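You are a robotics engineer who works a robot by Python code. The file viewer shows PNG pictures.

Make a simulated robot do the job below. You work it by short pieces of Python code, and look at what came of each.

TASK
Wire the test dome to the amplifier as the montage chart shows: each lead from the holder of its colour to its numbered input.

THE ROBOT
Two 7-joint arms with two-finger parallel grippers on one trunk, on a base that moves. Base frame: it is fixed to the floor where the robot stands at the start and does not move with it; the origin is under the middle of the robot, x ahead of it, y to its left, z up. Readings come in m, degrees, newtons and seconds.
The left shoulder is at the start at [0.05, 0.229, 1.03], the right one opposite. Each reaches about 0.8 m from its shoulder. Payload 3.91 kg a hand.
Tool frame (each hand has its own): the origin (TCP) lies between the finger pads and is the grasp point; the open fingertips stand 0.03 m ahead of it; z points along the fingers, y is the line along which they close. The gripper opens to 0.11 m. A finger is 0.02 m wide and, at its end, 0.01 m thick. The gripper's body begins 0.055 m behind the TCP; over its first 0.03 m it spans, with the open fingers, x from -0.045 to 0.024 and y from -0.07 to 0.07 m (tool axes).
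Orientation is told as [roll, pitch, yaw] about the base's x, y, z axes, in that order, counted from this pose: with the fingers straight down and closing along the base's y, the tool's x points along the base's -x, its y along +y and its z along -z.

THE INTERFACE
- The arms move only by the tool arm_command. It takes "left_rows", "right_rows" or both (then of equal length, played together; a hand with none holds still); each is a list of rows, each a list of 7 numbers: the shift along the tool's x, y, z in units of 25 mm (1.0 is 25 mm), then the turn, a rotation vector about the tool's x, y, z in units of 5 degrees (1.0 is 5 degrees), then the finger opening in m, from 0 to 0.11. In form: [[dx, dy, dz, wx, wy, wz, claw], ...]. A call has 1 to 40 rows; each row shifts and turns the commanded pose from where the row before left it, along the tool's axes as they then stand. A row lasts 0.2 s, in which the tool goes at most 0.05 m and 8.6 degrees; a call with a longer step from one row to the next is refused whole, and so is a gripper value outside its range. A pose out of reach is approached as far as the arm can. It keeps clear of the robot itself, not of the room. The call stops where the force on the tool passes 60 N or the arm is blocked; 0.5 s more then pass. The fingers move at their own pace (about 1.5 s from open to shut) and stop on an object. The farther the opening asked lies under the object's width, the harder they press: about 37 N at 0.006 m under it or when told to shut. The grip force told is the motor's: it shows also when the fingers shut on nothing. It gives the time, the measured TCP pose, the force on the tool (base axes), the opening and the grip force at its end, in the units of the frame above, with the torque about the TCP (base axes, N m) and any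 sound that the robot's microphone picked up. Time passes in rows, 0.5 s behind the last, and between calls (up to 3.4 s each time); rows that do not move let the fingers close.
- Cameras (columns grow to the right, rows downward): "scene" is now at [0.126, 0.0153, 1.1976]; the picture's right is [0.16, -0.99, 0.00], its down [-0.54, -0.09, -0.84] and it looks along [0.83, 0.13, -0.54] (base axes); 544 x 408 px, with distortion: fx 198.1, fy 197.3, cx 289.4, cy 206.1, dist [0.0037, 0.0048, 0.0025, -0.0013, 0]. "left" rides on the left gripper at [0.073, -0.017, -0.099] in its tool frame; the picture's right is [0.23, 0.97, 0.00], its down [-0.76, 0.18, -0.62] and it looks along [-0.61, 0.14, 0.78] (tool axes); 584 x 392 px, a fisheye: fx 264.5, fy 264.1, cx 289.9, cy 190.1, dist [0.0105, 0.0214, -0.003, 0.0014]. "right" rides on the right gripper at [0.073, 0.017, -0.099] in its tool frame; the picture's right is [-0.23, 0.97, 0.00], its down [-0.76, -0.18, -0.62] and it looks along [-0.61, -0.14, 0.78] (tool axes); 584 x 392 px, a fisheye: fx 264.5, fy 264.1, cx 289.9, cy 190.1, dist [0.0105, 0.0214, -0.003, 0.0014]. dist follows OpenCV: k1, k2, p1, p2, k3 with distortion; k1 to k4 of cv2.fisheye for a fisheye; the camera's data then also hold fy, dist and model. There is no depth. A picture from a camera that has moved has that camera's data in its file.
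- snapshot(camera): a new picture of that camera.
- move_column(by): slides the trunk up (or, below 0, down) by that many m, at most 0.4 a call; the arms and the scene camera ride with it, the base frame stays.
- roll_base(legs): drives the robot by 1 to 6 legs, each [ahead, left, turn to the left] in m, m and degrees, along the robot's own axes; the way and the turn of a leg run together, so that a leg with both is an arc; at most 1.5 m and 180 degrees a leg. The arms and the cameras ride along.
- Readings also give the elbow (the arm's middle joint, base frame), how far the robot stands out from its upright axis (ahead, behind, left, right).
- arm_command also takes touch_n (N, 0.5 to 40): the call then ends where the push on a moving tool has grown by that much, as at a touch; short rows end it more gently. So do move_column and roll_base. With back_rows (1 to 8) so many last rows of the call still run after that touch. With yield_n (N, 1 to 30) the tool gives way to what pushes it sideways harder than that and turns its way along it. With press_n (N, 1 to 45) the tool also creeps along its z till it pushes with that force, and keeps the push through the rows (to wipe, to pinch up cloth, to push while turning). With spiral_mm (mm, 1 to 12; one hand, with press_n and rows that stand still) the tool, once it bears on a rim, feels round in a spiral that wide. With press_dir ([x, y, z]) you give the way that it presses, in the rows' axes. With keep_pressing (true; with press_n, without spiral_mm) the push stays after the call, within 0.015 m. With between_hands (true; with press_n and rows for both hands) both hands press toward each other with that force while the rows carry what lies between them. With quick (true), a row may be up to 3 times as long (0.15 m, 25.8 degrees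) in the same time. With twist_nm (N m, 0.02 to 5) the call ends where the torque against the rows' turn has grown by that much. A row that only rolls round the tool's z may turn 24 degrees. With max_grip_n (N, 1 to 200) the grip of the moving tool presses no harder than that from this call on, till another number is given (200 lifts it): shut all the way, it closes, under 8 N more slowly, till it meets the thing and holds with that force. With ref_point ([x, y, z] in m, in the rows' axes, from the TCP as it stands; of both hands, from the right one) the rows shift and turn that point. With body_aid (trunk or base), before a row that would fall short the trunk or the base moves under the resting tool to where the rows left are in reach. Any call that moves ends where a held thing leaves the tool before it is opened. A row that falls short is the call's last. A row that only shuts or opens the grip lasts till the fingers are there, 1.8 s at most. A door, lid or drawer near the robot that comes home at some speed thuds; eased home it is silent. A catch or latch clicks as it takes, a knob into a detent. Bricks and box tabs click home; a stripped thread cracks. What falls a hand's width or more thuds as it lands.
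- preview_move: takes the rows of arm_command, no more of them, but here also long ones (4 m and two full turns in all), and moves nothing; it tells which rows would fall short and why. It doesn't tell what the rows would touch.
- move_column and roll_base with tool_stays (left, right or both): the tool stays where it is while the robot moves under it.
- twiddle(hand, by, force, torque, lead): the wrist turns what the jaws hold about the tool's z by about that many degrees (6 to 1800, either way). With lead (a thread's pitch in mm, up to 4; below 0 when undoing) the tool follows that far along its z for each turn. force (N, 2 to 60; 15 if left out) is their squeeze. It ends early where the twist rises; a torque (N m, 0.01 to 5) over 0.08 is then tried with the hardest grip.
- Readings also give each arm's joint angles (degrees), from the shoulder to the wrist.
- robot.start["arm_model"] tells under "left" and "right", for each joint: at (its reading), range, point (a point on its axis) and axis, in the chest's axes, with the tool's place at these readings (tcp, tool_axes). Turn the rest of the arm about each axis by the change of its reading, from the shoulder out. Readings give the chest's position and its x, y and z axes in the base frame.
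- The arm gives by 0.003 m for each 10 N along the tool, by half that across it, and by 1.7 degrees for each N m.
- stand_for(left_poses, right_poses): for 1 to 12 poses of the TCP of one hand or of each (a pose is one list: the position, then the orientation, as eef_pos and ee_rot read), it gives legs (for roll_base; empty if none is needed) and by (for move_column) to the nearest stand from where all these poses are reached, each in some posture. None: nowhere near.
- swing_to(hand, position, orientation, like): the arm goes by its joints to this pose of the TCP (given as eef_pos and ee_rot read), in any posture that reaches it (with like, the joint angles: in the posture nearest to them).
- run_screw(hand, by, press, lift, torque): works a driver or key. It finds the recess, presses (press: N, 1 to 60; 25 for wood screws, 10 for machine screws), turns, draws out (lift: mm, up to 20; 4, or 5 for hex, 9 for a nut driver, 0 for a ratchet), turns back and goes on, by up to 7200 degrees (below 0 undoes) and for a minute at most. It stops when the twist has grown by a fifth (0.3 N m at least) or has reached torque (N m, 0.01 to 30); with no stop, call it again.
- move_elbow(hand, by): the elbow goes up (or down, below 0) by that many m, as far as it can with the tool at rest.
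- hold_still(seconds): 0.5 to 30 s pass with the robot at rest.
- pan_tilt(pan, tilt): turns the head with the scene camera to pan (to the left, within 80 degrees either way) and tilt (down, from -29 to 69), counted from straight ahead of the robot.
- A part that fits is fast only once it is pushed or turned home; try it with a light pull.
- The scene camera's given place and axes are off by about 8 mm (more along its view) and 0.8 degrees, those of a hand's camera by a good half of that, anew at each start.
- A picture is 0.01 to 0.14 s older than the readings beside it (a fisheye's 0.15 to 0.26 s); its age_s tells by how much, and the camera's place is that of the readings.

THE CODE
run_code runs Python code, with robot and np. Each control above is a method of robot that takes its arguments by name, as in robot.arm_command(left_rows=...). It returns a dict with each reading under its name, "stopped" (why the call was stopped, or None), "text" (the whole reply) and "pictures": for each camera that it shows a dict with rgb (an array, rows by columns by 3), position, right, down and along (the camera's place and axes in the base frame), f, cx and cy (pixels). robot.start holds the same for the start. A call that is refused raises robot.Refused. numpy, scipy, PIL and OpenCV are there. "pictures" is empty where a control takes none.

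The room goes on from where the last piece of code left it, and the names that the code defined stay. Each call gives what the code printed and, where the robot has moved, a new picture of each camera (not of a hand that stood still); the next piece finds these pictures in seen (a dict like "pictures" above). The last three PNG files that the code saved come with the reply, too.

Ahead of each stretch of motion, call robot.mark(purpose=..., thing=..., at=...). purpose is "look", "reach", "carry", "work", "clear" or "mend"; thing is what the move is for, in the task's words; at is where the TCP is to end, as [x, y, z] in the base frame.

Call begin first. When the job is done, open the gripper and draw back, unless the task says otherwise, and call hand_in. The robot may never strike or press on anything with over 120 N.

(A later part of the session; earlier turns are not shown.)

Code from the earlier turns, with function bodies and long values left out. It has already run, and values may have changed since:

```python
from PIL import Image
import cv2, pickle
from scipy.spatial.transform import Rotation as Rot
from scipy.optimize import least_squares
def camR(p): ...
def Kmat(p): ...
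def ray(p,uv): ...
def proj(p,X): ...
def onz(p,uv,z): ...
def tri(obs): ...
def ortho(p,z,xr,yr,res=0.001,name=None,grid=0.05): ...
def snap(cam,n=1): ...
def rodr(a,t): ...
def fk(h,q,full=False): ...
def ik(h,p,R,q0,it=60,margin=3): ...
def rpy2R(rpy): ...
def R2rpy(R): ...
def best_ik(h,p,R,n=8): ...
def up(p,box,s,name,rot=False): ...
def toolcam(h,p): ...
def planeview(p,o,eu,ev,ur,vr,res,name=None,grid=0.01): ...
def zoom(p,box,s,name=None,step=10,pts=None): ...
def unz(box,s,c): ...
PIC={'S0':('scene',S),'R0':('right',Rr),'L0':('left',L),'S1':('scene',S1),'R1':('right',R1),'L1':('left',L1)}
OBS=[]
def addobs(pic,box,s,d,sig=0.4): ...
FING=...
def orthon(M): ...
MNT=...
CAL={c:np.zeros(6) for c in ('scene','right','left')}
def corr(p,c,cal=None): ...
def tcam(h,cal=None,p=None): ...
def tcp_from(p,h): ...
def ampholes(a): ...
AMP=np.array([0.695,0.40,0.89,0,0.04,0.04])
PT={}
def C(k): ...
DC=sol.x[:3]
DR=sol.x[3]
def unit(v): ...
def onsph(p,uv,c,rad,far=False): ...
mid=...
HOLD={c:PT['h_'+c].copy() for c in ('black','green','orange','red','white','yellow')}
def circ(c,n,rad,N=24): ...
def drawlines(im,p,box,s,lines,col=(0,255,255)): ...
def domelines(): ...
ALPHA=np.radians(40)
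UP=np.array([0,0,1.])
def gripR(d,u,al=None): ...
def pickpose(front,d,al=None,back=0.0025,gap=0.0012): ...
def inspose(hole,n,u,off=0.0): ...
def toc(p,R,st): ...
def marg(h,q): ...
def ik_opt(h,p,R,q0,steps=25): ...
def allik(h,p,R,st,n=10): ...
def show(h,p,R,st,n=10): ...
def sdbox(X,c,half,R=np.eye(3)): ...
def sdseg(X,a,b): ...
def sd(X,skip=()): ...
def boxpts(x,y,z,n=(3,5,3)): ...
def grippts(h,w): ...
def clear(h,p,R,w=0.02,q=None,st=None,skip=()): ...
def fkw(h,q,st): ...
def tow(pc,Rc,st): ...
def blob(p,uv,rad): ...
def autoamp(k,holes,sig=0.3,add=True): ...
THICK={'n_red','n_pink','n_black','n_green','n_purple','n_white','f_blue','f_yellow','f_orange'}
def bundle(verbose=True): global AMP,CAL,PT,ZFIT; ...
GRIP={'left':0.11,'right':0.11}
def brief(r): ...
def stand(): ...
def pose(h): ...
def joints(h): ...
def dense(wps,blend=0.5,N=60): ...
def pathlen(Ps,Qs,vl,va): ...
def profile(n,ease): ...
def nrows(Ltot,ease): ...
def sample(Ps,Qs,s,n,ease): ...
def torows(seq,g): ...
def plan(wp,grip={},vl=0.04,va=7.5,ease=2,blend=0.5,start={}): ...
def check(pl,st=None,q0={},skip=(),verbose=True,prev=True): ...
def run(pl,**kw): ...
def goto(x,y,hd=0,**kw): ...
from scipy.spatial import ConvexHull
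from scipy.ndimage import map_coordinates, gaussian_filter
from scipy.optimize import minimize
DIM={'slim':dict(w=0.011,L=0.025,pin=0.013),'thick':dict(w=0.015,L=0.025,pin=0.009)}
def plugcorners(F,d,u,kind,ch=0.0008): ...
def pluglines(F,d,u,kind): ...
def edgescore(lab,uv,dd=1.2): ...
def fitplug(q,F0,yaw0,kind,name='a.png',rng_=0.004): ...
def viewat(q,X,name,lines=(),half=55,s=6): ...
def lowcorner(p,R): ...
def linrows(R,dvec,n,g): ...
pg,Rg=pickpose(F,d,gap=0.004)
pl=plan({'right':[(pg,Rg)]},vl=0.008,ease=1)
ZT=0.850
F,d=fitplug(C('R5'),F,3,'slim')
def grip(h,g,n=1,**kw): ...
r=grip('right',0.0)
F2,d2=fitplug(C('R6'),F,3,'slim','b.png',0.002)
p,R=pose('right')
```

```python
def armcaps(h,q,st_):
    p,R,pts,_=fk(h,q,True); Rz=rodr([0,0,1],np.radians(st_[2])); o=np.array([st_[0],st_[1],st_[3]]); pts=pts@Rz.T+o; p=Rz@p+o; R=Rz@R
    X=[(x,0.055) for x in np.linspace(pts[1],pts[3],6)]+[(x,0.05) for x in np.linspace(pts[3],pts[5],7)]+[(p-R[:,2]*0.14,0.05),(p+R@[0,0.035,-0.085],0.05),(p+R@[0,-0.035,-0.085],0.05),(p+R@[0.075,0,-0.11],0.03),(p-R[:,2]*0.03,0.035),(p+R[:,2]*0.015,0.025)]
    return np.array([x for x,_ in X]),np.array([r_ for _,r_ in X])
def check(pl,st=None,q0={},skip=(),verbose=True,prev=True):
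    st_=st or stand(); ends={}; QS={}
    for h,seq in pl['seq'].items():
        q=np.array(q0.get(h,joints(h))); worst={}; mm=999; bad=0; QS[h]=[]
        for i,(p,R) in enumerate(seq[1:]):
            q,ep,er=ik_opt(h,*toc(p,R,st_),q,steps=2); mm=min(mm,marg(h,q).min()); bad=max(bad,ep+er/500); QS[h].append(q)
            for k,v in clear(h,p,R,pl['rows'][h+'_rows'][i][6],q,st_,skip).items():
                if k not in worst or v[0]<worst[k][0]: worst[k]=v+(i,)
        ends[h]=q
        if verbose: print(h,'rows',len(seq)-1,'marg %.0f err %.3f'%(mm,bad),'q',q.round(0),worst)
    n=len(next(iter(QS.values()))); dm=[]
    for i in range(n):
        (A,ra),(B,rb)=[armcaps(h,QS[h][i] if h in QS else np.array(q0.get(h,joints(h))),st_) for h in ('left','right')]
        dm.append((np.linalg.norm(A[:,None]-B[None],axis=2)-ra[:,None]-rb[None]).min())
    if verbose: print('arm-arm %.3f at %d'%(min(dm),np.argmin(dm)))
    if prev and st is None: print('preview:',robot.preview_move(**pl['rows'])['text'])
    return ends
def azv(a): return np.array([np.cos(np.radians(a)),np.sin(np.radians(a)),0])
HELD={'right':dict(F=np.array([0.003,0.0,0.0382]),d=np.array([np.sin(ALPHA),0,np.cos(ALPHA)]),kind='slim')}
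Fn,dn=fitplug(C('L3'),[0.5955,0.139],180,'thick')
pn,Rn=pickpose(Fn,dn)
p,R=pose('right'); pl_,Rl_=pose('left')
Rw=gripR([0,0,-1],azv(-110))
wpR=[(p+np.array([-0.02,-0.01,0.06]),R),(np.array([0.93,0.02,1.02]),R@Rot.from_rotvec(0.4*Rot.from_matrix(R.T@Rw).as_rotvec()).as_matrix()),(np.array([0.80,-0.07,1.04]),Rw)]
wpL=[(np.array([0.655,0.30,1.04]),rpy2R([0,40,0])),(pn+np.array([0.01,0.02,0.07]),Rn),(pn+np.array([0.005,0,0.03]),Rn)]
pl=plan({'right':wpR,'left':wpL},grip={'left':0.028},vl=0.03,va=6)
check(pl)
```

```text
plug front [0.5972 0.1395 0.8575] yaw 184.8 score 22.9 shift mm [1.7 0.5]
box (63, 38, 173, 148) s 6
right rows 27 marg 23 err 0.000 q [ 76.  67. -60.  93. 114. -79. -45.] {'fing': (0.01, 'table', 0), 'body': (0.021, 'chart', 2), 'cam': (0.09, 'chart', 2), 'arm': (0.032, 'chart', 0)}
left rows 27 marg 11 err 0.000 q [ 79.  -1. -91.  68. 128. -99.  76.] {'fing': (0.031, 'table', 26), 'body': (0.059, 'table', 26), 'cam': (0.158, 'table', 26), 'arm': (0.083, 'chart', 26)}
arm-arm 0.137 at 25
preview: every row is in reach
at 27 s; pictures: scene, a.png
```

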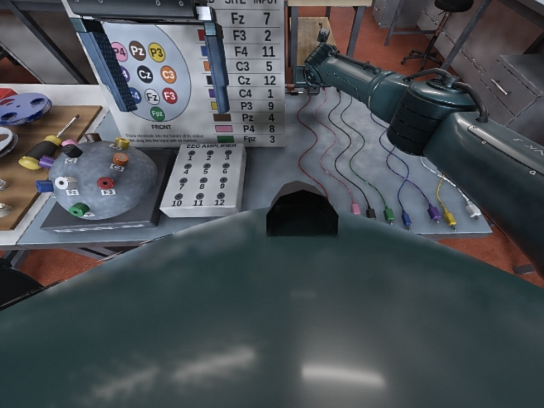

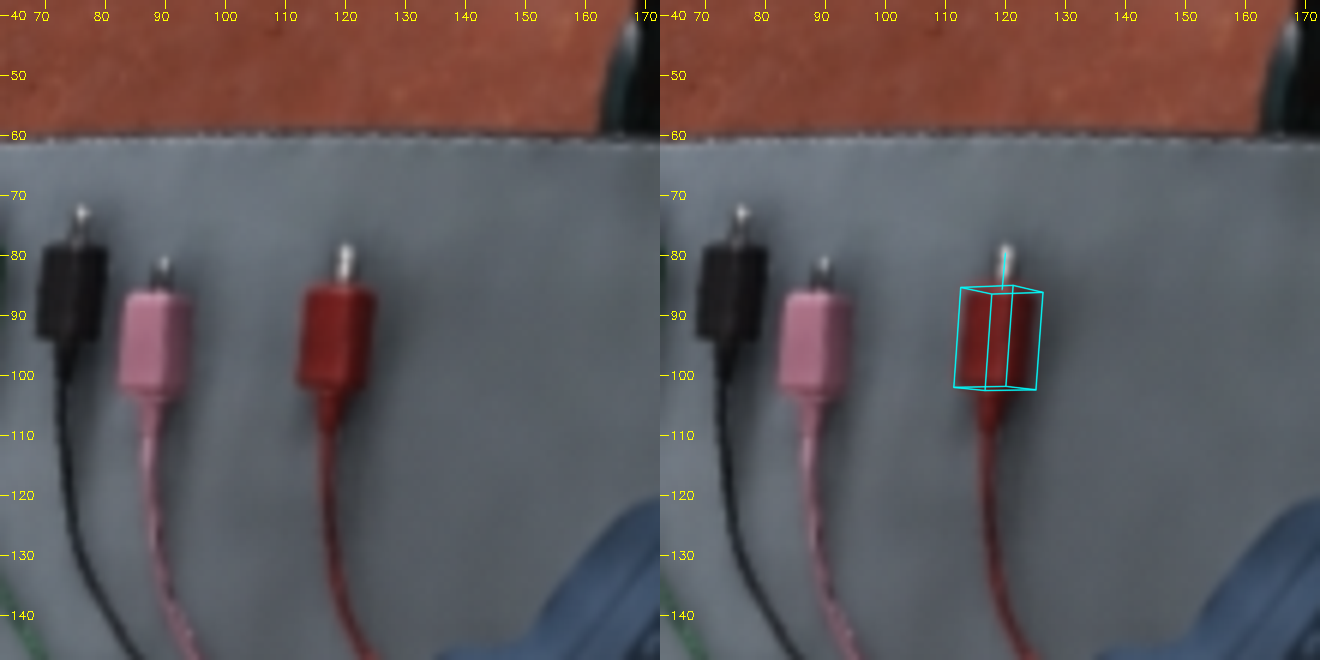

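```python
wpR[-1]=(np.array([0.84,-0.06,1.05]),Rw)
pl=plan({'right':wpR,'left':wpL},grip={'left':0.028},vl=0.03,va=6)
check(pl)
robot.mark(purpose="reach",thing="red lead's electrode",at=pn.round(3).tolist())
r=run(pl)
PIC['L4']=('left',snap('left',2))
Fn,dn=fitplug(C('L4'),Fn,184,'thick')
```

```text
right rows 27 marg 23 err 0.000 q [ 80.  59. -62.  83. 111. -81. -46.] {'fing': (0.01, 'table', 0), 'body': (0.021, 'chart', 2), 'cam': (0.09, 'chart', 2), 'arm': (0.032, 'chart', 0)}
left rows 27 marg 11 err 0.000 q [ 79.  -1. -91.  68. 128. -99.  76.] {'fing': (0.031, 'table', 26), 'body': (0.059, 'table', 26), 'cam': (0.158, 'table', 26), 'arm': (0.083, 'chart', 26)}
arm-arm 0.140 at 26
preview: every row is in reach
t=32.6 stopped=None base=[0.3057, 0.2239, -0.0] chest=[0.3022, 0.2268, 1.1165]
 left pos=[0.6341, 0.143, 0.9087] rot=[0.2, 50.0, 4.4] F=[-0.3, 0.6, -0.3] M=[0.0, 0.0, 0.0] w=0.0286 g=0.1 q=[89, -2, -105, 68, 142, -92, 69]
 right pos=[0.841, -0.0572, 1.0482] rot=[-0.4, -40.2, 70.0] F=[0.8, 0.3, -0.5] M=[0.01, 0.03, 0.01] w=0.011 g=37.1 q=[74, 56, -51, 83, 106, -85, -44]
  >left joints allow a turn about the tool's z of: [250.0, -110.0]
  >right joints allow a turn about the tool's z of: [220.0, -130.0]
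plug front [0.5973 0.1386 0.8575] yaw 180.9 score 19.4 shift mm [ 0.1 -1. ]
box (219, 109, 329, 219) s 6
at 33 s; pictures: scene, right, left, a.png
```

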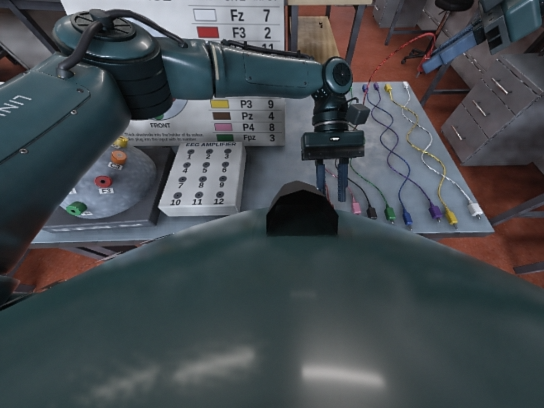

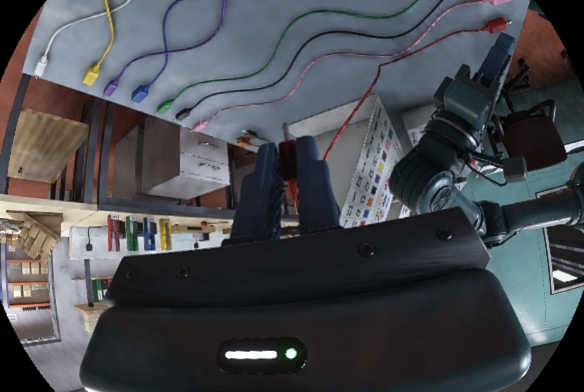

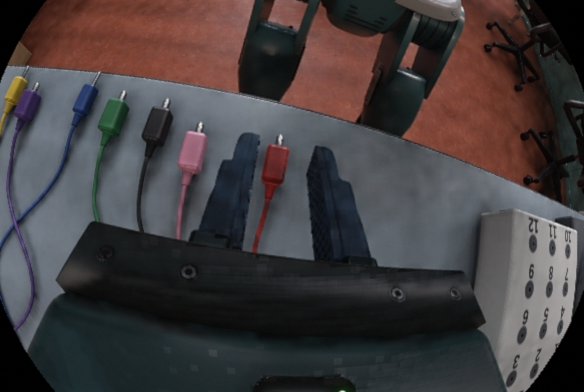

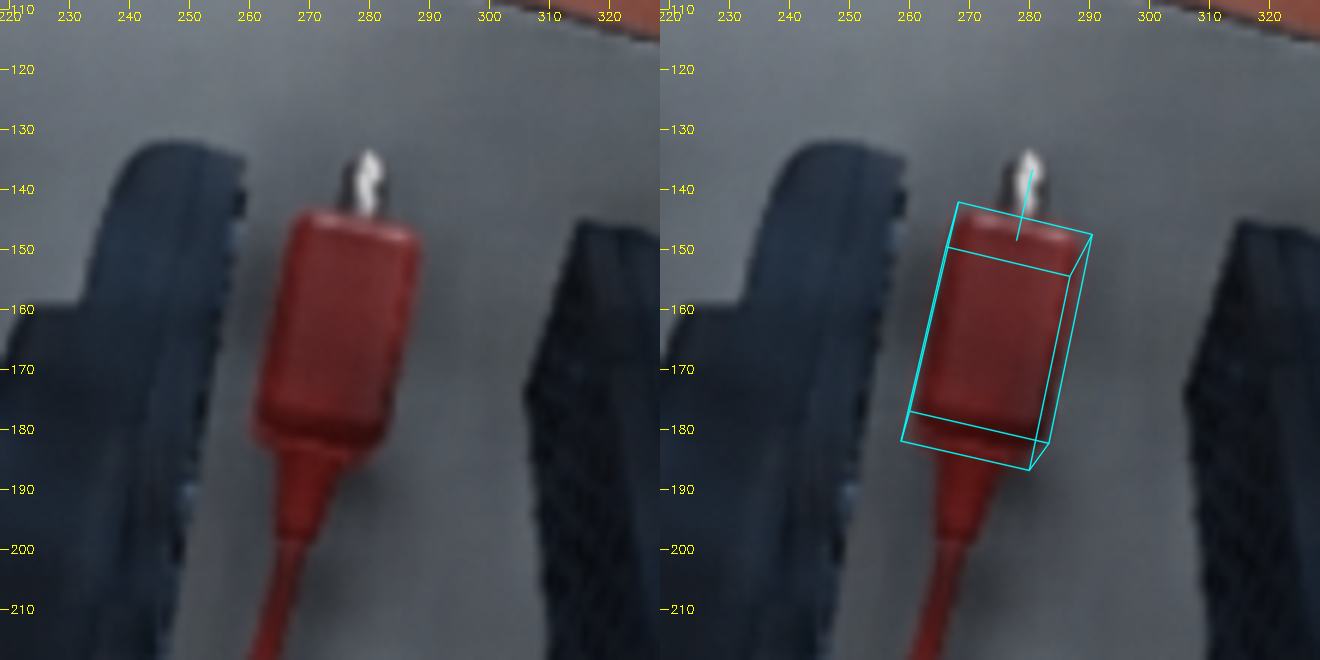

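```python
DIM['thick']['w']=0.014
PIC['R7']=('right',snap('right',2));PIC['S4']=('scene',snap('scene',2))
def heldview(h,name,p=None,lines=True):
    p=p or snap(h,2); q=tcam(h,p=p); Hd=HELD[h]; u=np.cross(Hd['d'],[0,1,0])*-1
    return viewat(q,Hd['F'],name,pluglines(Hd['F'],Hd['d'],unit(u),Hd['kind']))
heldview('right','a.png');
up(PIC['S4'][1],(280,0,544,230),5,'b.png')
up(PIC['R7'][1],(300,0,560,260),4,'c.png')
```

```text
box (232, 87, 342, 197) s 6
at 33 s; pictures: a.png, b.png, c.png
```

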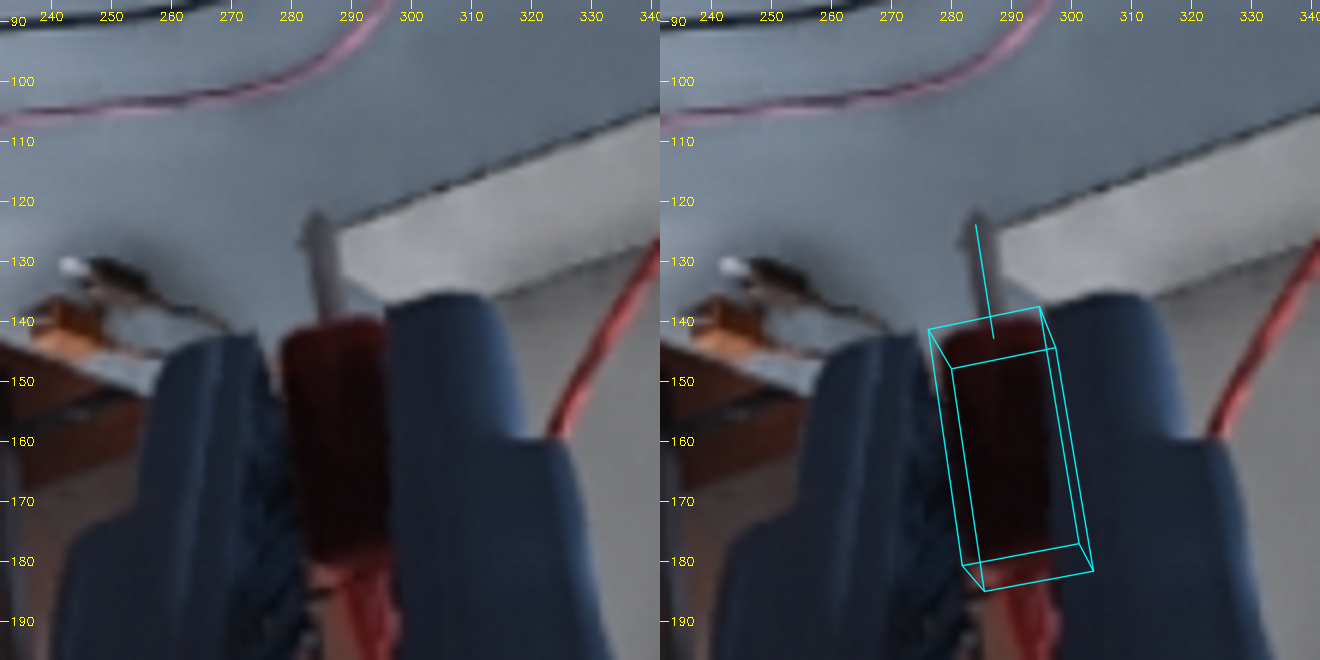

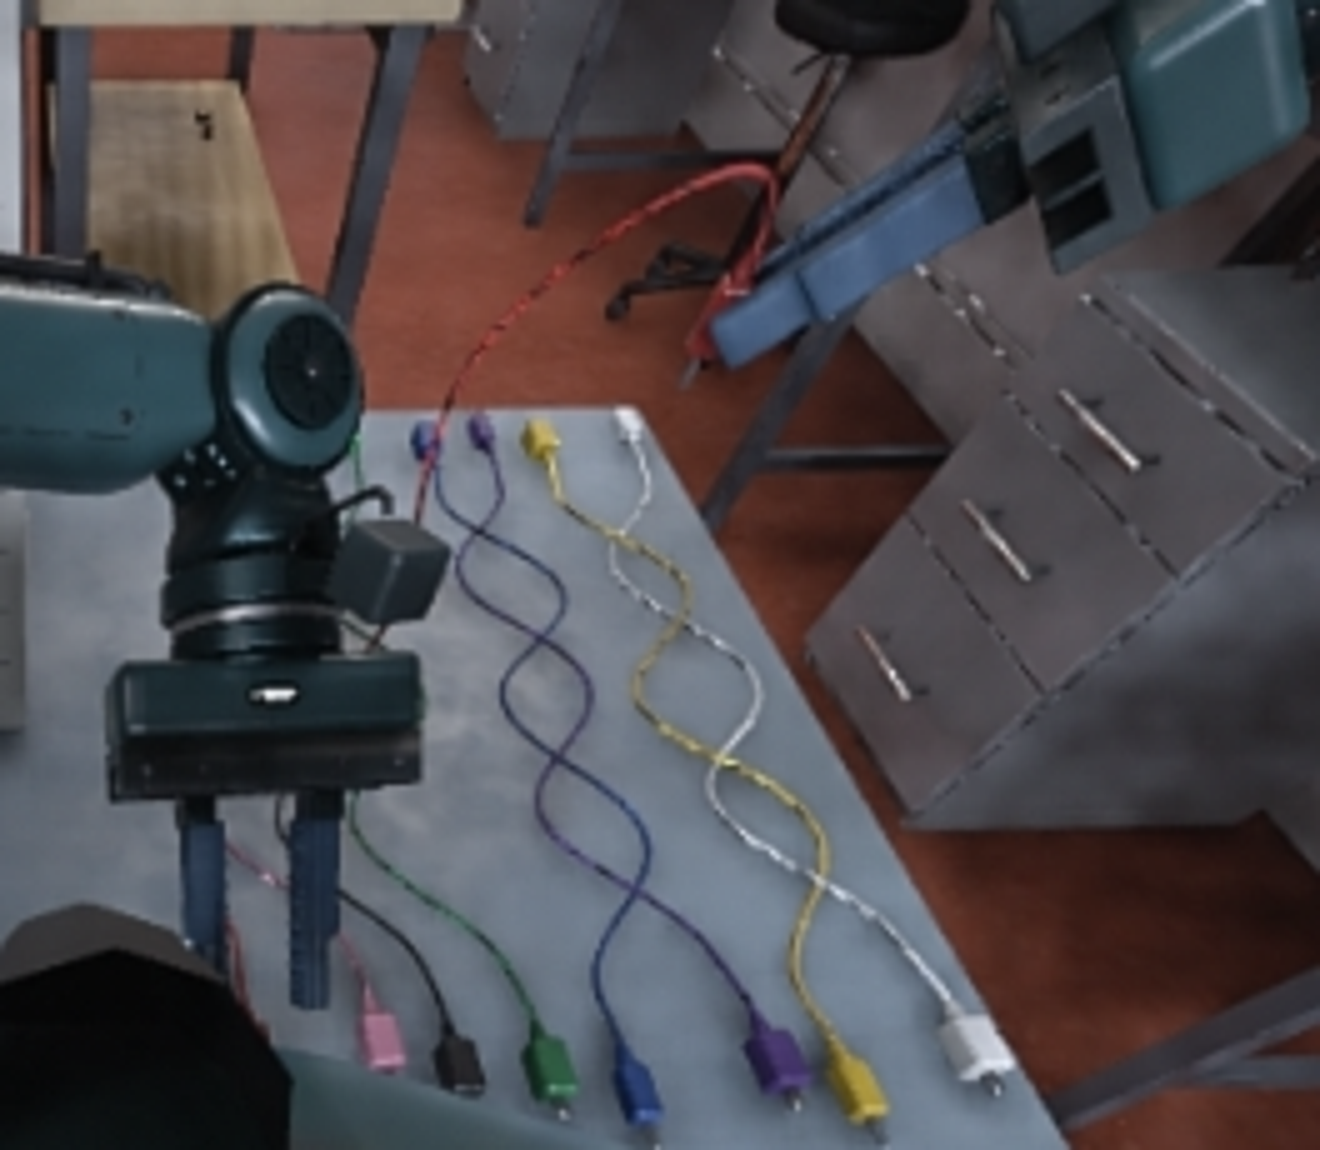

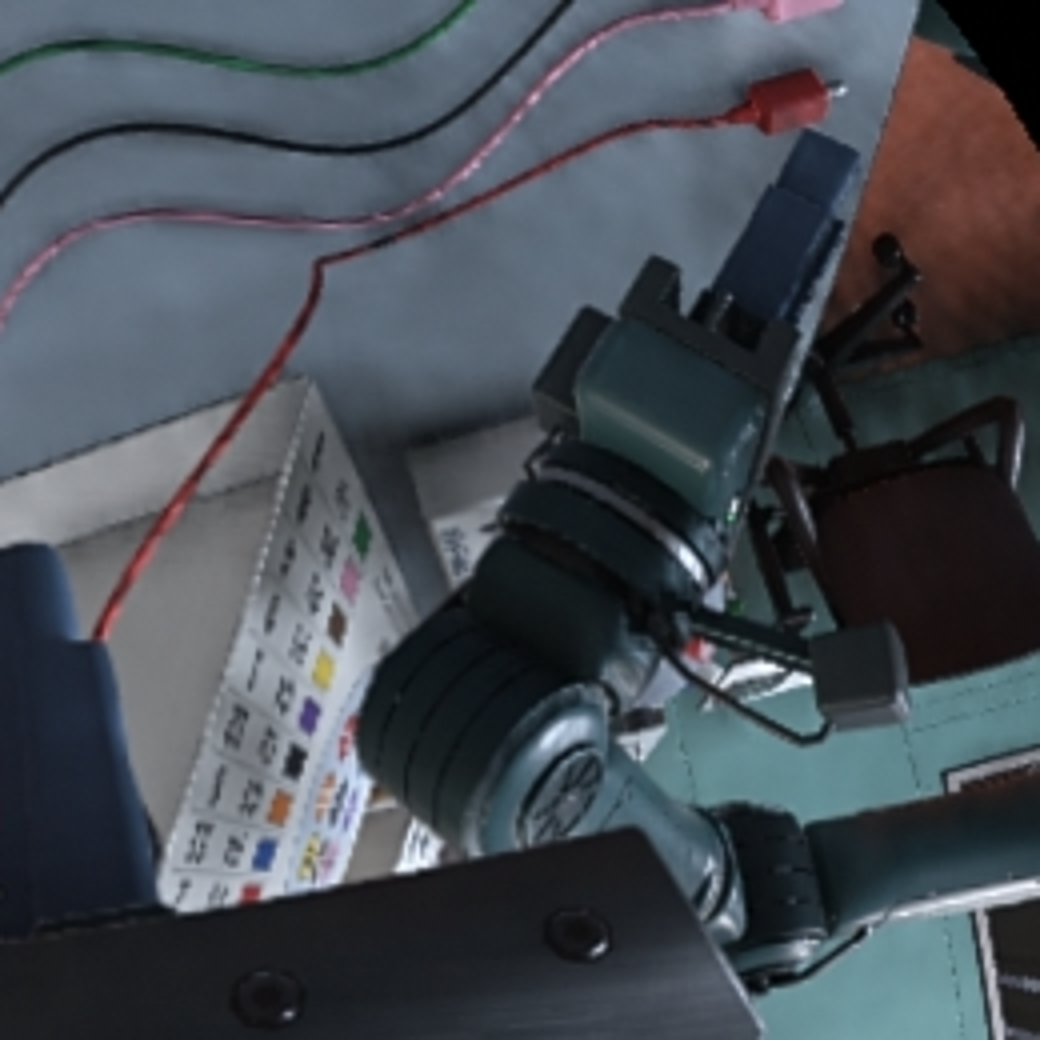

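```python
def inhand(h,F,d,kind,pic):
    p,R=tcp_from(pic,h); Ft=R.T@(F-p); dt=R.T@d; print('in hand',h,Ft,dt)
    HELD[h]=dict(F=Ft,d=np.array([np.sin(ALPHA),0,np.cos(ALPHA)]),kind=kind)
def descend_and_grip(h,F,d,kind,touch=True,name='a.png'):
    g=GRIP[h]
    if touch:
        pg,Rg=pickpose(F,d,gap=0.004); pl=plan({h:[(pg,Rg)]},vl=0.008,ease=1)
        pl['rows'][h+'_rows']+=linrows(Rg,[0,0,-0.008],10,g)+linrows(Rg,[0,0,0.001],1,g)
        r=run(pl,touch_n=2.5,back_rows=1)
    else:
        pg,Rg=pickpose(F,d,gap=0.0015); r=run(plan({h:[(pg,Rg)]},vl=0.008,ease=1),touch_n=3)
    print('low corner',lowcorner(*pose(h)),lowcorner(np.array(r[h+'_eef_pos']),rpy2R(r[h+'_ee_rot'])))
    lc=(lowcorner(*pose(h))[2]+lowcorner(np.array(r[h+'_eef_pos']),rpy2R(r[h+'_ee_rot']))[2])/2
    if lc>ZT+0.004: print('too high, not closing'); return
    r=grip(h,0.0,2)
    pic=snap(h,2); F2,d2=fitplug(corr(pic,h),F,np.degrees(np.arctan2(d[1],d[0])),kind,name,0.002); inhand(h,F2,d2,kind,pic)
Fn,dn=fitplug(C('L4'),Fn,181,'thick',None)
descend_and_grip('left',Fn,dn,'thick')
```

```text
plug front [0.5962 0.1383 0.857 ] yaw 182.8 score 20.5 shift mm [-1.1 -0.3]
t=36.5 stopped=None base=[0.3057, 0.2239, -0.0] chest=[0.3022, 0.2268, 1.1165]
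 left pos=[0.6273, 0.1395, 0.8773] rot=[0.1, 50.0, 3.2] F=[0.0, 1.0, 0.7] M=[0.02, -0.02, -0.02] w=0.0286 g=0.2 q=[85, -4, -106, 66, 140, -91, 67]
 right pos=[0.841, -0.0571, 1.048] rot=[-0.4, -40.0, 70.2] F=[-1.3, 0.1, -0.3] M=[-0.03, -0.01, 0.02] w=0.011 g=36.7 q=[74, 56, -51, 83, 106, -85, -44]
  >left joints allow a turn about the tool's z of: [250.0, -110.0]
  >a touch in row 14; it went on from row 16
low corner [0.6108 0.1384 0.8511] [0.6108 0.1386 0.8504]
t=37.5 stopped=None base=[0.3057, 0.2239, -0.0] chest=[0.3022, 0.2268, 1.1165]
 left pos=[0.6274, 0.1395, 0.8774] rot=[0.2, 50.2, 3.1] F=[0.6, 0.0, -0.3] M=[0.03, -0.02, 0.0] w=0.0137 g=36.3 q=[85, -4, -106, 66, 140, -92, 67]
 right pos=[0.8411, -0.0571, 1.048] rot=[-0.4, -40.0, 70.2] F=[-0.9, -0.2, 0.4] M=[0.03, -0.02, -0.02] w=0.011 g=36.8 q=[74, 56, -51, 83, 106, -85, -44]
  >left joints allow a turn about the tool's z of: [250.0, -110.0]
plug front [0.5964 0.1374 0.857 ] yaw -172.2 score 14.2 shift mm [ 0.2 -0.9]
box (229, 107, 339, 217) s 6
in hand left [ 0.0037 -0.0002  0.0374] [ 0.6387 -0.0849  0.7648]
at 38 s; pictures: scene, left, a.png
```

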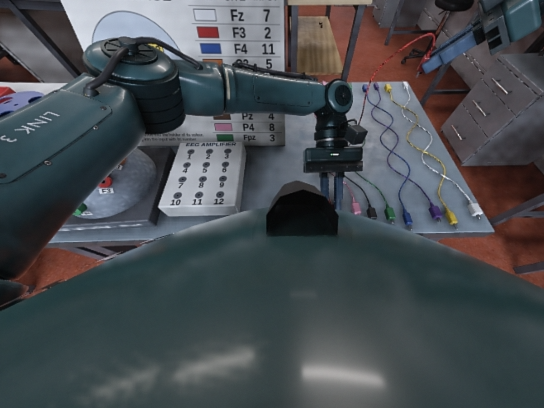

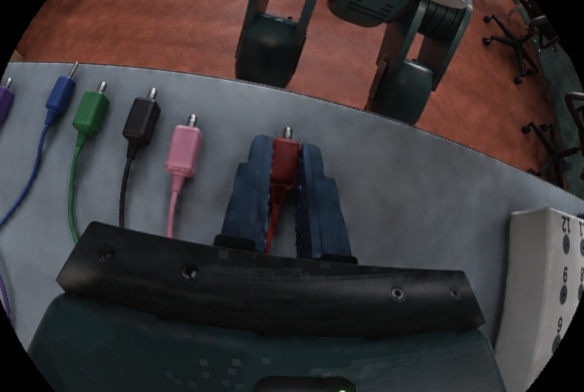

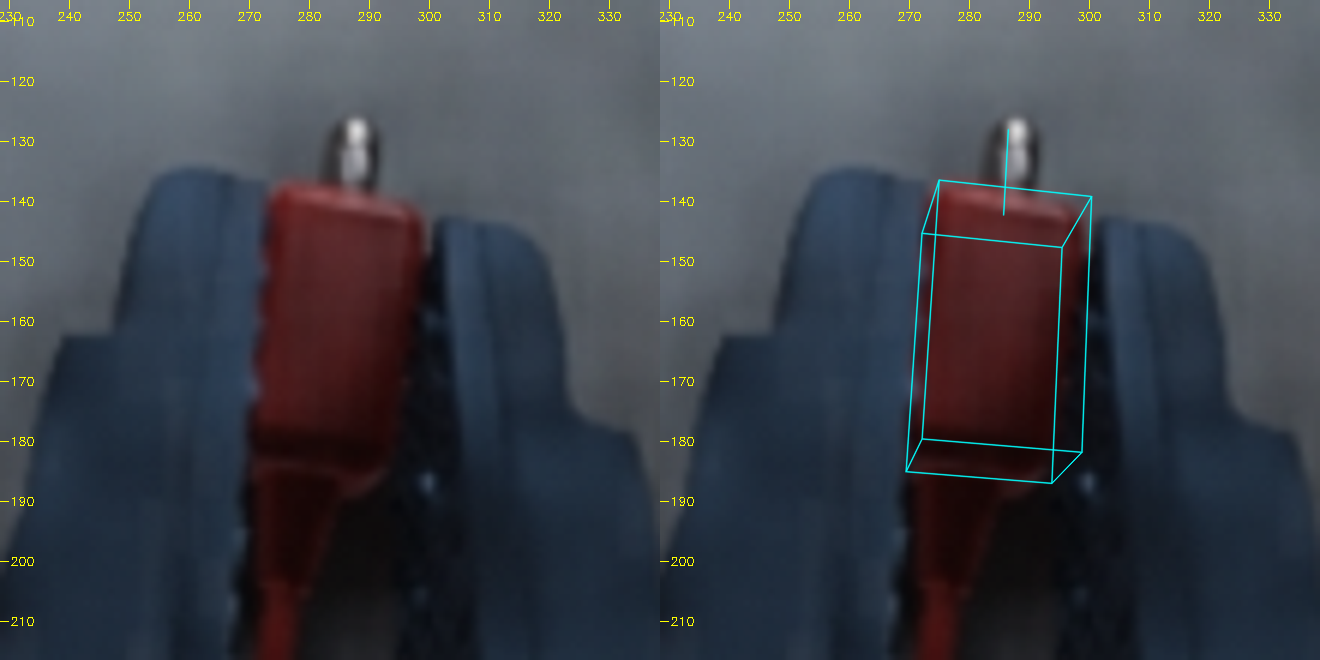

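```python
from scipy.sparse import lil_matrix
FING+= [('right',[0.01,0.01225,0.03],np.array([307.8,134.5])),('right',[0.01,-0.01225,0.03],np.array([263.,144.8])),('right',[-0.01,-0.01225,0.03],np.array([271.,171])),
        ('left',[0.01,-0.0143,0.03],np.array([259.,135])),('left',[0.01,0.0143,0.03],np.array([314.5,145])),('left',[-0.01,0.0143,0.03],np.array([306.,175]))]
POFF={}
def shifted(q,o):
    q=dict(q); q['position']=q['position']+o[:3]; R=Rot.from_rotvec(o[3:]).as_matrix()@camR(q); q['right'],q['down'],q['along']=R.T; return q
def C(k): return shifted(corr(PIC[k][1],PIC[k][0]),POFF.get(k,np.zeros(6)))
FW=0.01
def bundle(verbose=True):
    global AMP,PT,CAL,ZFIT,FW
    names=sorted({o[1] for o in OBS if isinstance(o[1],str)})
    for n in names:
        if n not in PT: PT[n]=tri([(C(o[0]),o[2]) for o in OBS if o[1]==n])[0]
    cams=['scene','right','left']; by={}
    for o in OBS: by.setdefault(o[0],[]).append(o)
    pics=list(by); n0=24+3*len(names)
    x0=np.r_[np.concatenate([CAL[c] for c in cams]),AMP,np.concatenate([PT[n] for n in names]),np.concatenate([POFF.get(k,np.zeros(6)) for k in pics]),FW,0.85]
    def unpack(x):
        cal={c:x[6*i:6*i+6] for i,c in enumerate(cams)}; pts=ampholes(x[18:24])
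        for i,n in enumerate(names): pts[n]=x[24+3*i:27+3*i]
        return cal,pts,{k:x[n0+6*i:n0+6*i+6] for i,k in enumerate(pics)}
    def res(x,det=False):
        cal,pts,po=unpack(x); out=[]
        for k,os in by.items():
            q=shifted(corr(PIC[k][1],PIC[k][0],cal),po[k]); e=proj(q,[pts[o[1]] for o in os]).reshape(-1,2)-np.array([o[2] for o in os])
            if det: print(k,len(os),'rms %.2f'%np.sqrt((e**2).mean()),'off',(po[k][:3]*1000).round(1),np.degrees(po[k][3:]).round(2),[(o[1],ee.round(1).tolist()) for o,ee in zip(os,e) if np.abs(ee).max()>3*o[3]])
            out.append((e/np.array([o[3] for o in os])[:,None]).ravel()); out.append(po[k][:3]/0.0008); out.append(po[k][3:]/np.radians(0.12))
        tc={h:tcam(h,cal) for h in ('left','right')}; es=[]
        for h,X,uv in FING:
            e=proj(tc[h],[np.sign(X[0])*x[-2],X[1],X[2]])-uv; es.append(e.round(1).tolist()); out.append(e/0.7)
        if det: print(es)
        for c in cams:
            k=1 if c=='scene' else 0.55
            out.append(cal[c][:3]/(0.006*k)); out.append(cal[c][3:]/(np.radians(0.6)*k))
        for n in names:
            if n[:2] in ('n_','f_'): out.append([(pts[n][2]-x[-1]-(0.007 if n in THICK else 0.0055))/0.0005])
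            if n[:2]=='tc': out.append([(pts[n][2]-x[-1])/0.0005])
        out.append([(x[-1]-0.85)/0.0005,(x[18+4]-0.04)/0.001,(x[18+5]-0.042)/0.001])
        return np.concatenate(out)
    sol=least_squares(res,x0,loss='soft_l1',f_scale=2,x_scale=0.001,max_nfev=25)
    cal,pts,po=unpack(sol.x); CAL={c:cal[c].copy() for c in cams}; AMP=sol.x[18:24].copy(); PT.update(pts); ZFIT=sol.x[-1]; FW=sol.x[-2]; POFF.update(po)
    if verbose:
        res(sol.x,True)
        for c in cams: print(c,CAL[c][:3]*1000,np.degrees(CAL[c][3:]))
        print('amp',AMP,'table',ZFIT,'fw',FW)
        print({n:PT[n].round(4).tolist() for n in names if n[0]=='h'})
zoom(PIC['L3'][1],(370,115,510,260),8,'a.png');
bundle()
```

```text
S1 36 rms 0.17 off [-0.1  0.2 -0.3] [-0.    0.04  0.04] []
R1 29 rms 0.16 off [-0.3  0.8  0.1] [0.12 0.03 0.09] []
L1 18 rms 0.15 off [ 0.1  0.5 -0.5] [0.14 0.06 0.04] []
R0 18 rms 0.20 off [ 0.1 -0.  -0.3] [-0.12  0.04 -0.04] []
L0 13 rms 0.21 off [ 0.1 -0.4  0.2] [-0.05 -0.05 -0.06] []
S0 12 rms 0.22 off [-0.1 -0.1 -0. ] [-0.02  0.01  0.02] []
R2 11 rms 0.10 off [-0.3 -0.1  0.2] [-0.03  0.02  0.01] []
S2 26 rms 0.13 off [ 0.1 -0.1 -0. ] [-0.02 -0.02 -0.02] []
L2 20 rms 0.15 off [ 0.5 -0.3  0.7] [-0.06 -0.09 -0.03] []
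L3 12 rms 0.09 off [-0.4 -0.4  1. ] [-0.02  0.02 -0.02] []
S3 12 rms 0.11 off [0.3 0.  0. ] [-0.01 -0.02 -0.03] []
[[-0.3, -0.3], [-0.3, 0.1], [-0.2, 0.3], [0.3, -0.1], [0.5, 0.1], [0.3, 0.7], [0.2, -0.5], [-0.3, 0.2], [-1.5, 1.0], [0.5, -0.7], [1.0, -0.1], [1.5, 0.1], [-0.7, 0.4], [-1.0, -1.6]]
scene [ 0.6414  3.7103 14.137 ] [-0.4187  0.0315 -0.4173]
right [ 1.3123  0.3049 -2.8413] [ 0.3826  0.133  -0.375 ]
left [ 2.7167 -3.198   5.4578] [-0.2901 -0.101   0.5697]
amp [0.6837 0.409  0.8928 0.0306 0.0399 0.042 ] table 0.8496265073982939 fw 0.009366363021473239
{'h_black': [0.6626, 0.603, 0.9824], 'h_green': [0.5705, 0.5968, 0.9232], 'h_orange': [0.6685, 0.5362, 0.9573], 'h_red': [0.6142, 0.5466, 0.9493], 'h_white': [0.6042, 0.6001, 0.9633], 'h_yellow': [0.7187, 0.5575, 0.9527]}
at 38 s; pictures: a.png
```

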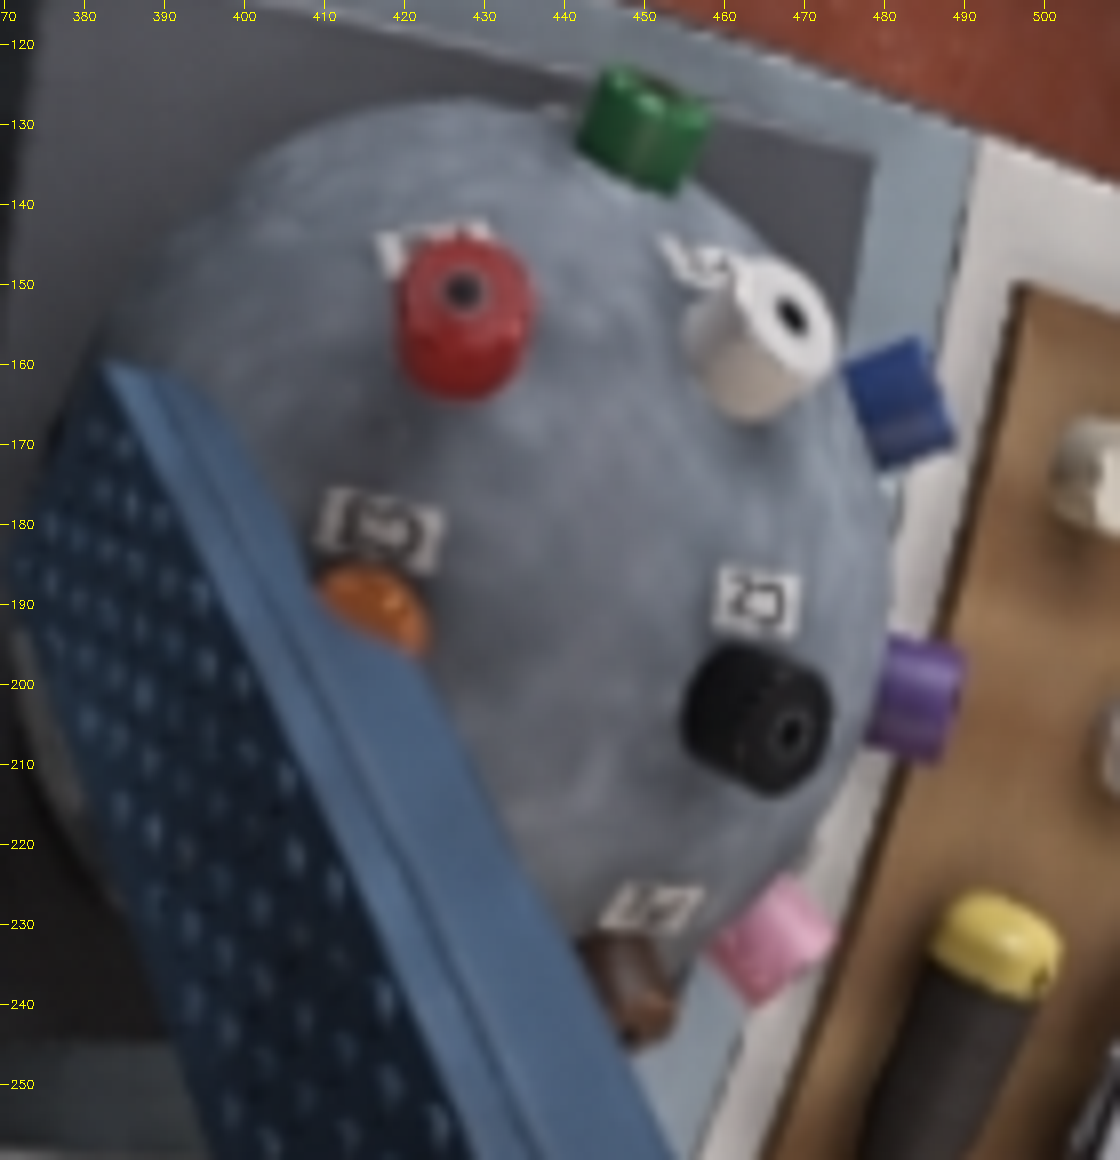

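```python
addobs('L3',(370,115),8,{'h_red':(463,291),'h_white':(790,316),'h_black':(790,733)})
addobs('L3',(370,115),8,{'m_blue':(899,404),'m_purple':(916,699),'m_pink':(770,941)},0.6)
for c in ('blue','purple','pink','brown'):
    for k,uv in mid[c]: OBS.append((k,'m_'+c,uv,0.7))
bundle(False)
def fitdome():
    global DC,DR
    cs=[c for c in HOLD if 'h_'+c in PT]; H=np.array([PT['h_'+c] for c in cs])
    ms=[c for c in HOLD if 'm_'+c in PT and c not in cs]; M=np.array([PT['m_'+c] for c in ms]).reshape(-1,3)
    sol=least_squares(lambda x:np.r_[np.linalg.norm(H-x[:3],axis=1)-x[3],0.3*(np.linalg.norm(M-x[:3],axis=1)-x[3]+0.0065)],[0.666,0.601,0.875,0.105]); DC=sol.x[:3]; DR=sol.x[3]; print(sol.x,sol.fun)
    for c in cs: HOLD[c]=PT['h_'+c].copy()
    for c in ms: HOLD[c]=DC+unit(PT['m_'+c]-DC)*DR
fitdome(); print(HOLD,AMP)
UT=np.array([np.cos(ALPHA),0,-np.sin(ALPHA)]); DT=np.array([np.sin(ALPHA),0,np.cos(ALPHA)])
DIM['thick']['pin']=0.010; DIM['slim']['pin']=0.014
def settip(h,uv,kind,gap=0.001):
    q=tcam(h); dr=ray(q,uv); o=q['position']; hgt=DIM[kind]['w']/2-gap
    t=(hgt-(o-np.array([-0.01,0,0.03]))@UT)/(dr@UT); T=o+dr*t
    HELD[h]=dict(F=T-DT*DIM[kind]['pin'],d=DT.copy(),kind=kind,T=T); print(h,'tip',T,'front',HELD[h]['F'])
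settip('left',(287.8,126),'thick'); settip('right',(284.3,121.5),'slim')
def tippose(h,X,n,u):
    R=gripR(-n,u); return X-R@HELD[h]['T'],R
def udir(n,ang):
    a=unit(UP-n*n[2]) if n[2]<0.99 else unit(np.array([1.,0,0])-n*n[0]); return rodr(n,np.radians(ang))@a
def scan(h,X,n,st_,angs,q0,kind,skip=()):
    for a in angs:
        u=udir(n,a); p,R=tippose(h,X-n*DIM[kind]['pin'],n,u); q,ep,er=ik_opt(h,*toc(p,R,st_),q0)
        if ep<1e-3 and er<0.5:
            cam=p+R@MNT[h][0]; print(a,'q',q.round(0),'m%.0f'%marg(h,q).min(),'wrist',(p-0.19*R[:,2]).round(2),'cam',cam.round(2),clear(h,p,R,DIM[kind]['w'],q,st_,skip))
n=unit(HOLD['red']-DC)
for st_ in ([0.2,0.47,0,1.12],[0.15,0.42,0,1.12]):
    print(st_); scan('left',HOLD['red'],n,st_,range(-120,121,20),[95,25,-100,105,80,-85,-20.],'thick',('hred',))
    scan('right',PT[2],UP,st_,(-90,-110,-130,-150),[62,32,-63,76,97,-70,-57.],'slim')
```

```text
[0.6633 0.6032 0.879  0.1027] [ 0.      0.0001  0.0002 -0.0003  0.0001  0.     -0.0003  0.0002  0.     -0.0005]
{'black': array([0.6637, 0.6045, 0.9817]), 'green': array([0.5706, 0.597 , 0.9229]), 'orange': array([0.6686, 0.5364, 0.957 ]), 'red': array([0.6144, 0.5467, 0.9489]), 'white': array([0.6041, 0.6001, 0.963 ]), 'yellow': array([0.7188, 0.5577, 0.9524]), 'blue': array([0.6066, 0.6548, 0.9473]), 'purple': array([0.6589, 0.6724, 0.9547]), 'pink': array([0.7095, 0.6566, 0.9534]), 'brown': array([0.7215, 0.6106, 0.9632])} [0.6837 0.409  0.8926 0.0307 0.04   0.042 ]
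left tip [ 0.0105 -0.0001  0.0451] front [ 0.0041 -0.0001  0.0375]
right tip [0.0121 0.0001 0.0494] front [0.0031 0.0001 0.0387]
[0.2, 0.47, 0, 1.12]
-80 q [ 111.  -13. -126.   72.  118. -114. -125.] m1 wrist [0.65 0.37 1.09] cam [0.71 0.45 1.02] {'fing': (0.015, 'dome'), 'body': (0.054, 'amp'), 'cam': (0.095, 'amp'), 'arm': (0.12, 'amp')}
-60 q [ 111.   -3. -118.   77.  118. -109. -107.] m6 wrist [0.66 0.4  1.12] cam [0.71 0.48 1.05] {'fing': (0.015, 'dome'), 'body': (0.074, 'horange'), 'cam': (0.102, 'horange'), 'arm': (0.121, 'horange')}
-40 q [ 112.    6. -113.   86.  116. -101.  -89.] m14 wrist [0.65 0.45 1.15] cam [0.7  0.52 1.08] {'fing': (0.015, 'dome'), 'body': (0.075, 'horange'), 'cam': (0.105, 'horange'), 'arm': (0.123, 'horange')}
-20 q [ 111.   16. -107.   97.  110.  -93.  -70.] m22 wrist [0.63 0.49 1.17] cam [0.67 0.56 1.09] {'fing': (0.015, 'dome'), 'body': (0.078, 'horange'), 'cam': (0.105, 'hblack'), 'arm': (0.129, 'horange')}
0 q [ 110.   25. -103.  108.  101.  -85.  -50.] m30 wrist [0.59 0.52 1.17] cam [0.64 0.6  1.09] {'fing': (0.015, 'dome'), 'body': (0.082, 'hwhite'), 'cam': (0.103, 'hblack'), 'arm': (0.131, 'hblack')}
20 q [107.  32. -99. 120.  88. -81. -28.] m24 wrist [0.55 0.55 1.17] cam [0.59 0.62 1.08] {'fing': (0.015, 'dome'), 'body': (0.076, 'hwhite'), 'cam': (0.106, 'hblack'), 'arm': (0.126, 'hwhite')}
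40 q [104.  36. -98. 130.  71. -79.  -4.] m14 wrist [0.51 0.57 1.15] cam [0.55 0.63 1.06] {'fing': (0.015, 'dome'), 'body': (0.074, 'hwhite'), 'cam': (0.103, 'hwhite'), 'arm': (0.122, 'hwhite')}
60 q [ 103.   35. -102.  138.   53.  -83.   23.] m6 wrist [0.47 0.57 1.12] cam [0.51 0.63 1.03] {'fing': (0.015, 'dome'), 'body': (0.074, 'hwhite'), 'cam': (0.102, 'hwhite'), 'arm': (0.121, 'hwhite')}
80 q [ 108.   26. -113.  142.   40.  -91.   54.] m2 wrist [0.43 0.55 1.09] cam [0.48 0.61 1.  ] {'fing': (0.015, 'dome'), 'body': (0.076, 'hwhite'), 'cam': (0.104, 'hgreen'), 'arm': (0.125, 'hwhite')}
100 q [ 116.    8. -126.  140.   40.  -99.   91.] m4 wrist [0.41 0.53 1.05] cam [0.46 0.58 0.96] {'fing': (0.015, 'dome'), 'body': (0.078, 'plate'), 'cam': (0.102, 'hgreen'), 'arm': (0.125, 'hgreen')}
120 q [ 117.   -8. -130.  134.   50. -108.  118.] m7 wrist [0.4  0.49 1.02] cam [0.46 0.54 0.93] {'fing': (0.015, 'dome'), 'body': (0.059, 'plate'), 'cam': (0.096, 'plate'), 'arm': (0.127, 'plate')}
-90 q [ 69.  33. -65.  79. 101. -73. -52.] m42 wrist [0.74 0.27 1.07] cam [0.73 0.27 0.95] {'fing': (0.001, 'amp'), 'body': (0.04, 'chart'), 'cam': (0.08, 'amp'), 'arm': (0.094, 'chart')}
-110 q [ 66.  38. -65.  93.  87. -63. -23.] m51 wrist [0.69 0.28 1.07] cam [0.68 0.28 0.95] {'fing': (0.001, 'amp'), 'body': (0.057, 'amp'), 'cam': (0.065, 'amp'), 'arm': (0.1, 'amp')}
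-130 q [ 67.  40. -69. 104.  67. -59.  10.] m40 wrist [0.65 0.3  1.07] cam [0.64 0.31 0.95] {'fing': (0.001, 'amp'), 'body': (0.057, 'amp'), 'cam': (0.041, 'amp'), 'arm': (0.096, 'amp')}
-150 q [ 71.  38. -77. 110.  50. -66.  44.] m34 wrist [0.62 0.34 1.07] cam [0.61 0.35 0.95] {'fing': (0.001, 'amp'), 'body': (0.057, 'amp'), 'cam': (0.038, 'amp'), 'arm': (0.095, 'amp')}
[0.15, 0.42, 0, 1.12]
-120 q [ 111.  -20. -141.   73.  105. -114. -164.] m1 wrist [0.59 0.33 1.02] cam [0.66 0.4  0.95] {'fing': (0.015, 'dome'), 'body': (0.033, 'amp'), 'cam': (0.021, 'amp'), 'arm': (0.062, 'amp')}
-100 q [ 111.  -15. -137.   68.  110. -114. -151.] m1 wrist [0.63 0.34 1.05] cam [0.69 0.42 0.98] {'fing': (0.015, 'dome'), 'body': (0.035, 'amp'), 'cam': (0.057, 'amp'), 'arm': (0.09, 'amp')}
-80 q [ 109.   -7. -128.   68.  110. -114. -134.] m1 wrist [0.65 0.37 1.09] cam [0.71 0.45 1.02] {'fing': (0.015, 'dome'), 'body': (0.054, 'amp'), 'cam': (0.095, 'amp'), 'arm': (0.12, 'amp')}
-60 q [ 110.    2. -121.   72.  112. -109. -117.] m6 wrist [0.66 0.4  1.12] cam [0.71 0.48 1.05] {'fing': (0.015, 'dome'), 'body': (0.074, 'horange'), 'cam': (0.102, 'horange'), 'arm': (0.121, 'horange')}
-40 q [ 111.   11. -116.   80.  111. -102. -100.] m13 wrist [0.65 0.45 1.15] cam [0.7  0.52 1.08] {'fing': (0.015, 'dome'), 'body': (0.075, 'horange'), 'cam': (0.105, 'horange'), 'arm': (0.123, 'horange')}
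-20 q [ 110.   21. -109.   90.  106.  -95.  -82.] m20 wrist [0.63 0.49 1.17] cam [0.67 0.56 1.09] {'fing': (0.015, 'dome'), 'body': (0.078, 'horange'), 'cam': (0.105, 'hblack'), 'arm': (0.129, 'horange')}
0 q [ 107.   31. -102.  101.   98.  -88.  -63.] m27 wrist [0.59 0.52 1.17] cam [0.64 0.6  1.09] {'fing': (0.015, 'dome'), 'body': (0.082, 'hwhite'), 'cam': (0.103, 'hblack'), 'arm': (0.131, 'hblack')}
20 q [103.  40. -97. 113.  86. -82. -42.] m31 wrist [0.55 0.55 1.17] cam [0.59 0.62 1.08] {'fing': (0.015, 'dome'), 'body': (0.076, 'hwhite'), 'cam': (0.106, 'hblack'), 'arm': (0.126, 'hwhite')}
40 q [ 98.  45. -93. 124.  70. -78. -20.] m20 wrist [0.51 0.57 1.15] cam [0.55 0.63 1.06] {'fing': (0.015, 'dome'), 'body': (0.074, 'hwhite'), 'cam': (0.103, 'hwhite'), 'arm': (0.122, 'hwhite')}
60 q [ 92.  48. -92. 133.  51. -80.   4.] m11 wrist [0.47 0.57 1.12] cam [0.51 0.63 1.03] {'fing': (0.015, 'dome'), 'body': (0.074, 'hwhite'), 'cam': (0.102, 'hwhite'), 'arm': (0.121, 'hwhite')}
80 q [ 88.  45. -96. 138.  31. -88.  28.] m6 wrist [0.43 0.55 1.09] cam [0.48 0.61 1.  ] {'fing': (0.015, 'dome'), 'body': (0.076, 'hwhite'), 'cam': (0.104, 'hgreen'), 'arm': (0.125, 'hwhite')}
100 q [  80.   38.  -97.  139.   12. -102.   46.] m5 wrist [0.41 0.53 1.05] cam [0.46 0.58 0.96] {'fing': (0.015, 'dome'), 'body': (0.078, 'plate'), 'cam': (0.102, 'hgreen'), 'arm': (0.125, 'hgreen')}
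120 q [ 104.   18. -127.  134.   24. -111.   94.] m4 wrist [0.4  0.49 1.02] cam [0.46 0.54 0.93] {'fing': (0.015, 'dome'), 'body': (0.059, 'plate'), 'cam': (0.096, 'plate'), 'arm': (0.127, 'plate')}
-90 q [ 73.  19. -65.  59.  99. -74. -57.] m41 wrist [0.74 0.27 1.07] cam [0.73 0.27 0.95] {'fing': (0.001, 'amp'), 'body': (0.04, 'chart'), 'cam': (0.08, 'amp'), 'arm': (0.094, 'chart')}
-110 q [ 70.  25. -66.  76.  86. -63. -27.] m48 wrist [0.69 0.28 1.07] cam [0.68 0.28 0.95] {'fing': (0.001, 'amp'), 'body': (0.057, 'amp'), 'cam': (0.065, 'amp'), 'arm': (0.1, 'amp')}
-130 q [ 70.  28. -71.  88.  67. -59.   7.] m51 wrist [0.65 0.3  1.07] cam [0.64 0.31 0.95] {'fing': (0.001, 'amp'), 'body': (0.057, 'amp'), 'cam': (0.041, 'amp'), 'arm': (0.096, 'amp')}
-150 q [ 73.  26. -77.  94.  51. -64.  40.] m49 wrist [0.62 0.34 1.07] cam [0.61 0.35 0.95] {'fing': (0.001, 'amp'), 'body': (0.057, 'amp'), 'cam': (0.038, 'amp'), 'arm': (0.095, 'amp')}
at 38 s; pictures: none, as the robot has not moved
```

```python
STI=[0.17,0.44,0,1.12]
n=unit(HOLD['red']-DC); u=udir(n,10)
pre,Rpre=tippose('left',HOLD['red']+n*0.03,n,u)
st_=stand(); pc,Rc=tow(*toc(pre+np.array([0,-0.01,0.07]),Rpre,STI),st_)
p,R=pose('left')
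def midR(Ra,Rb,t): return Ra@Rot.from_rotvec(t*Rot.from_matrix(Ra.T@Rb).as_rotvec()).as_matrix()
print('turn',np.degrees(Rot.from_matrix(R.T@Rc).as_rotvec()))
pl=plan({'left':[(p+np.array([0.01,0.0,0.07]),R),((p+pc)/2+[0,0,0.05],midR(R,Rc,0.45)),(pc,Rc)]},vl=0.03,va=7)
check(pl); print(pc)
```

```text
turn [-65.2109 -31.8337 112.5853]
left rows 24 marg 7 err 0.000 q [120.  27. -97. 105. 108. -89. -47.] {'fing': (0.011, 'table', 0), 'body': (0.038, 'table', 0), 'cam': (0.137, 'table', 0), 'arm': (0.081, 'chart', 0)}
arm-arm 0.129 at 2
preview: every row is in reach
[0.7193 0.2961 1.0793]
at 38 s; pictures: scene
```

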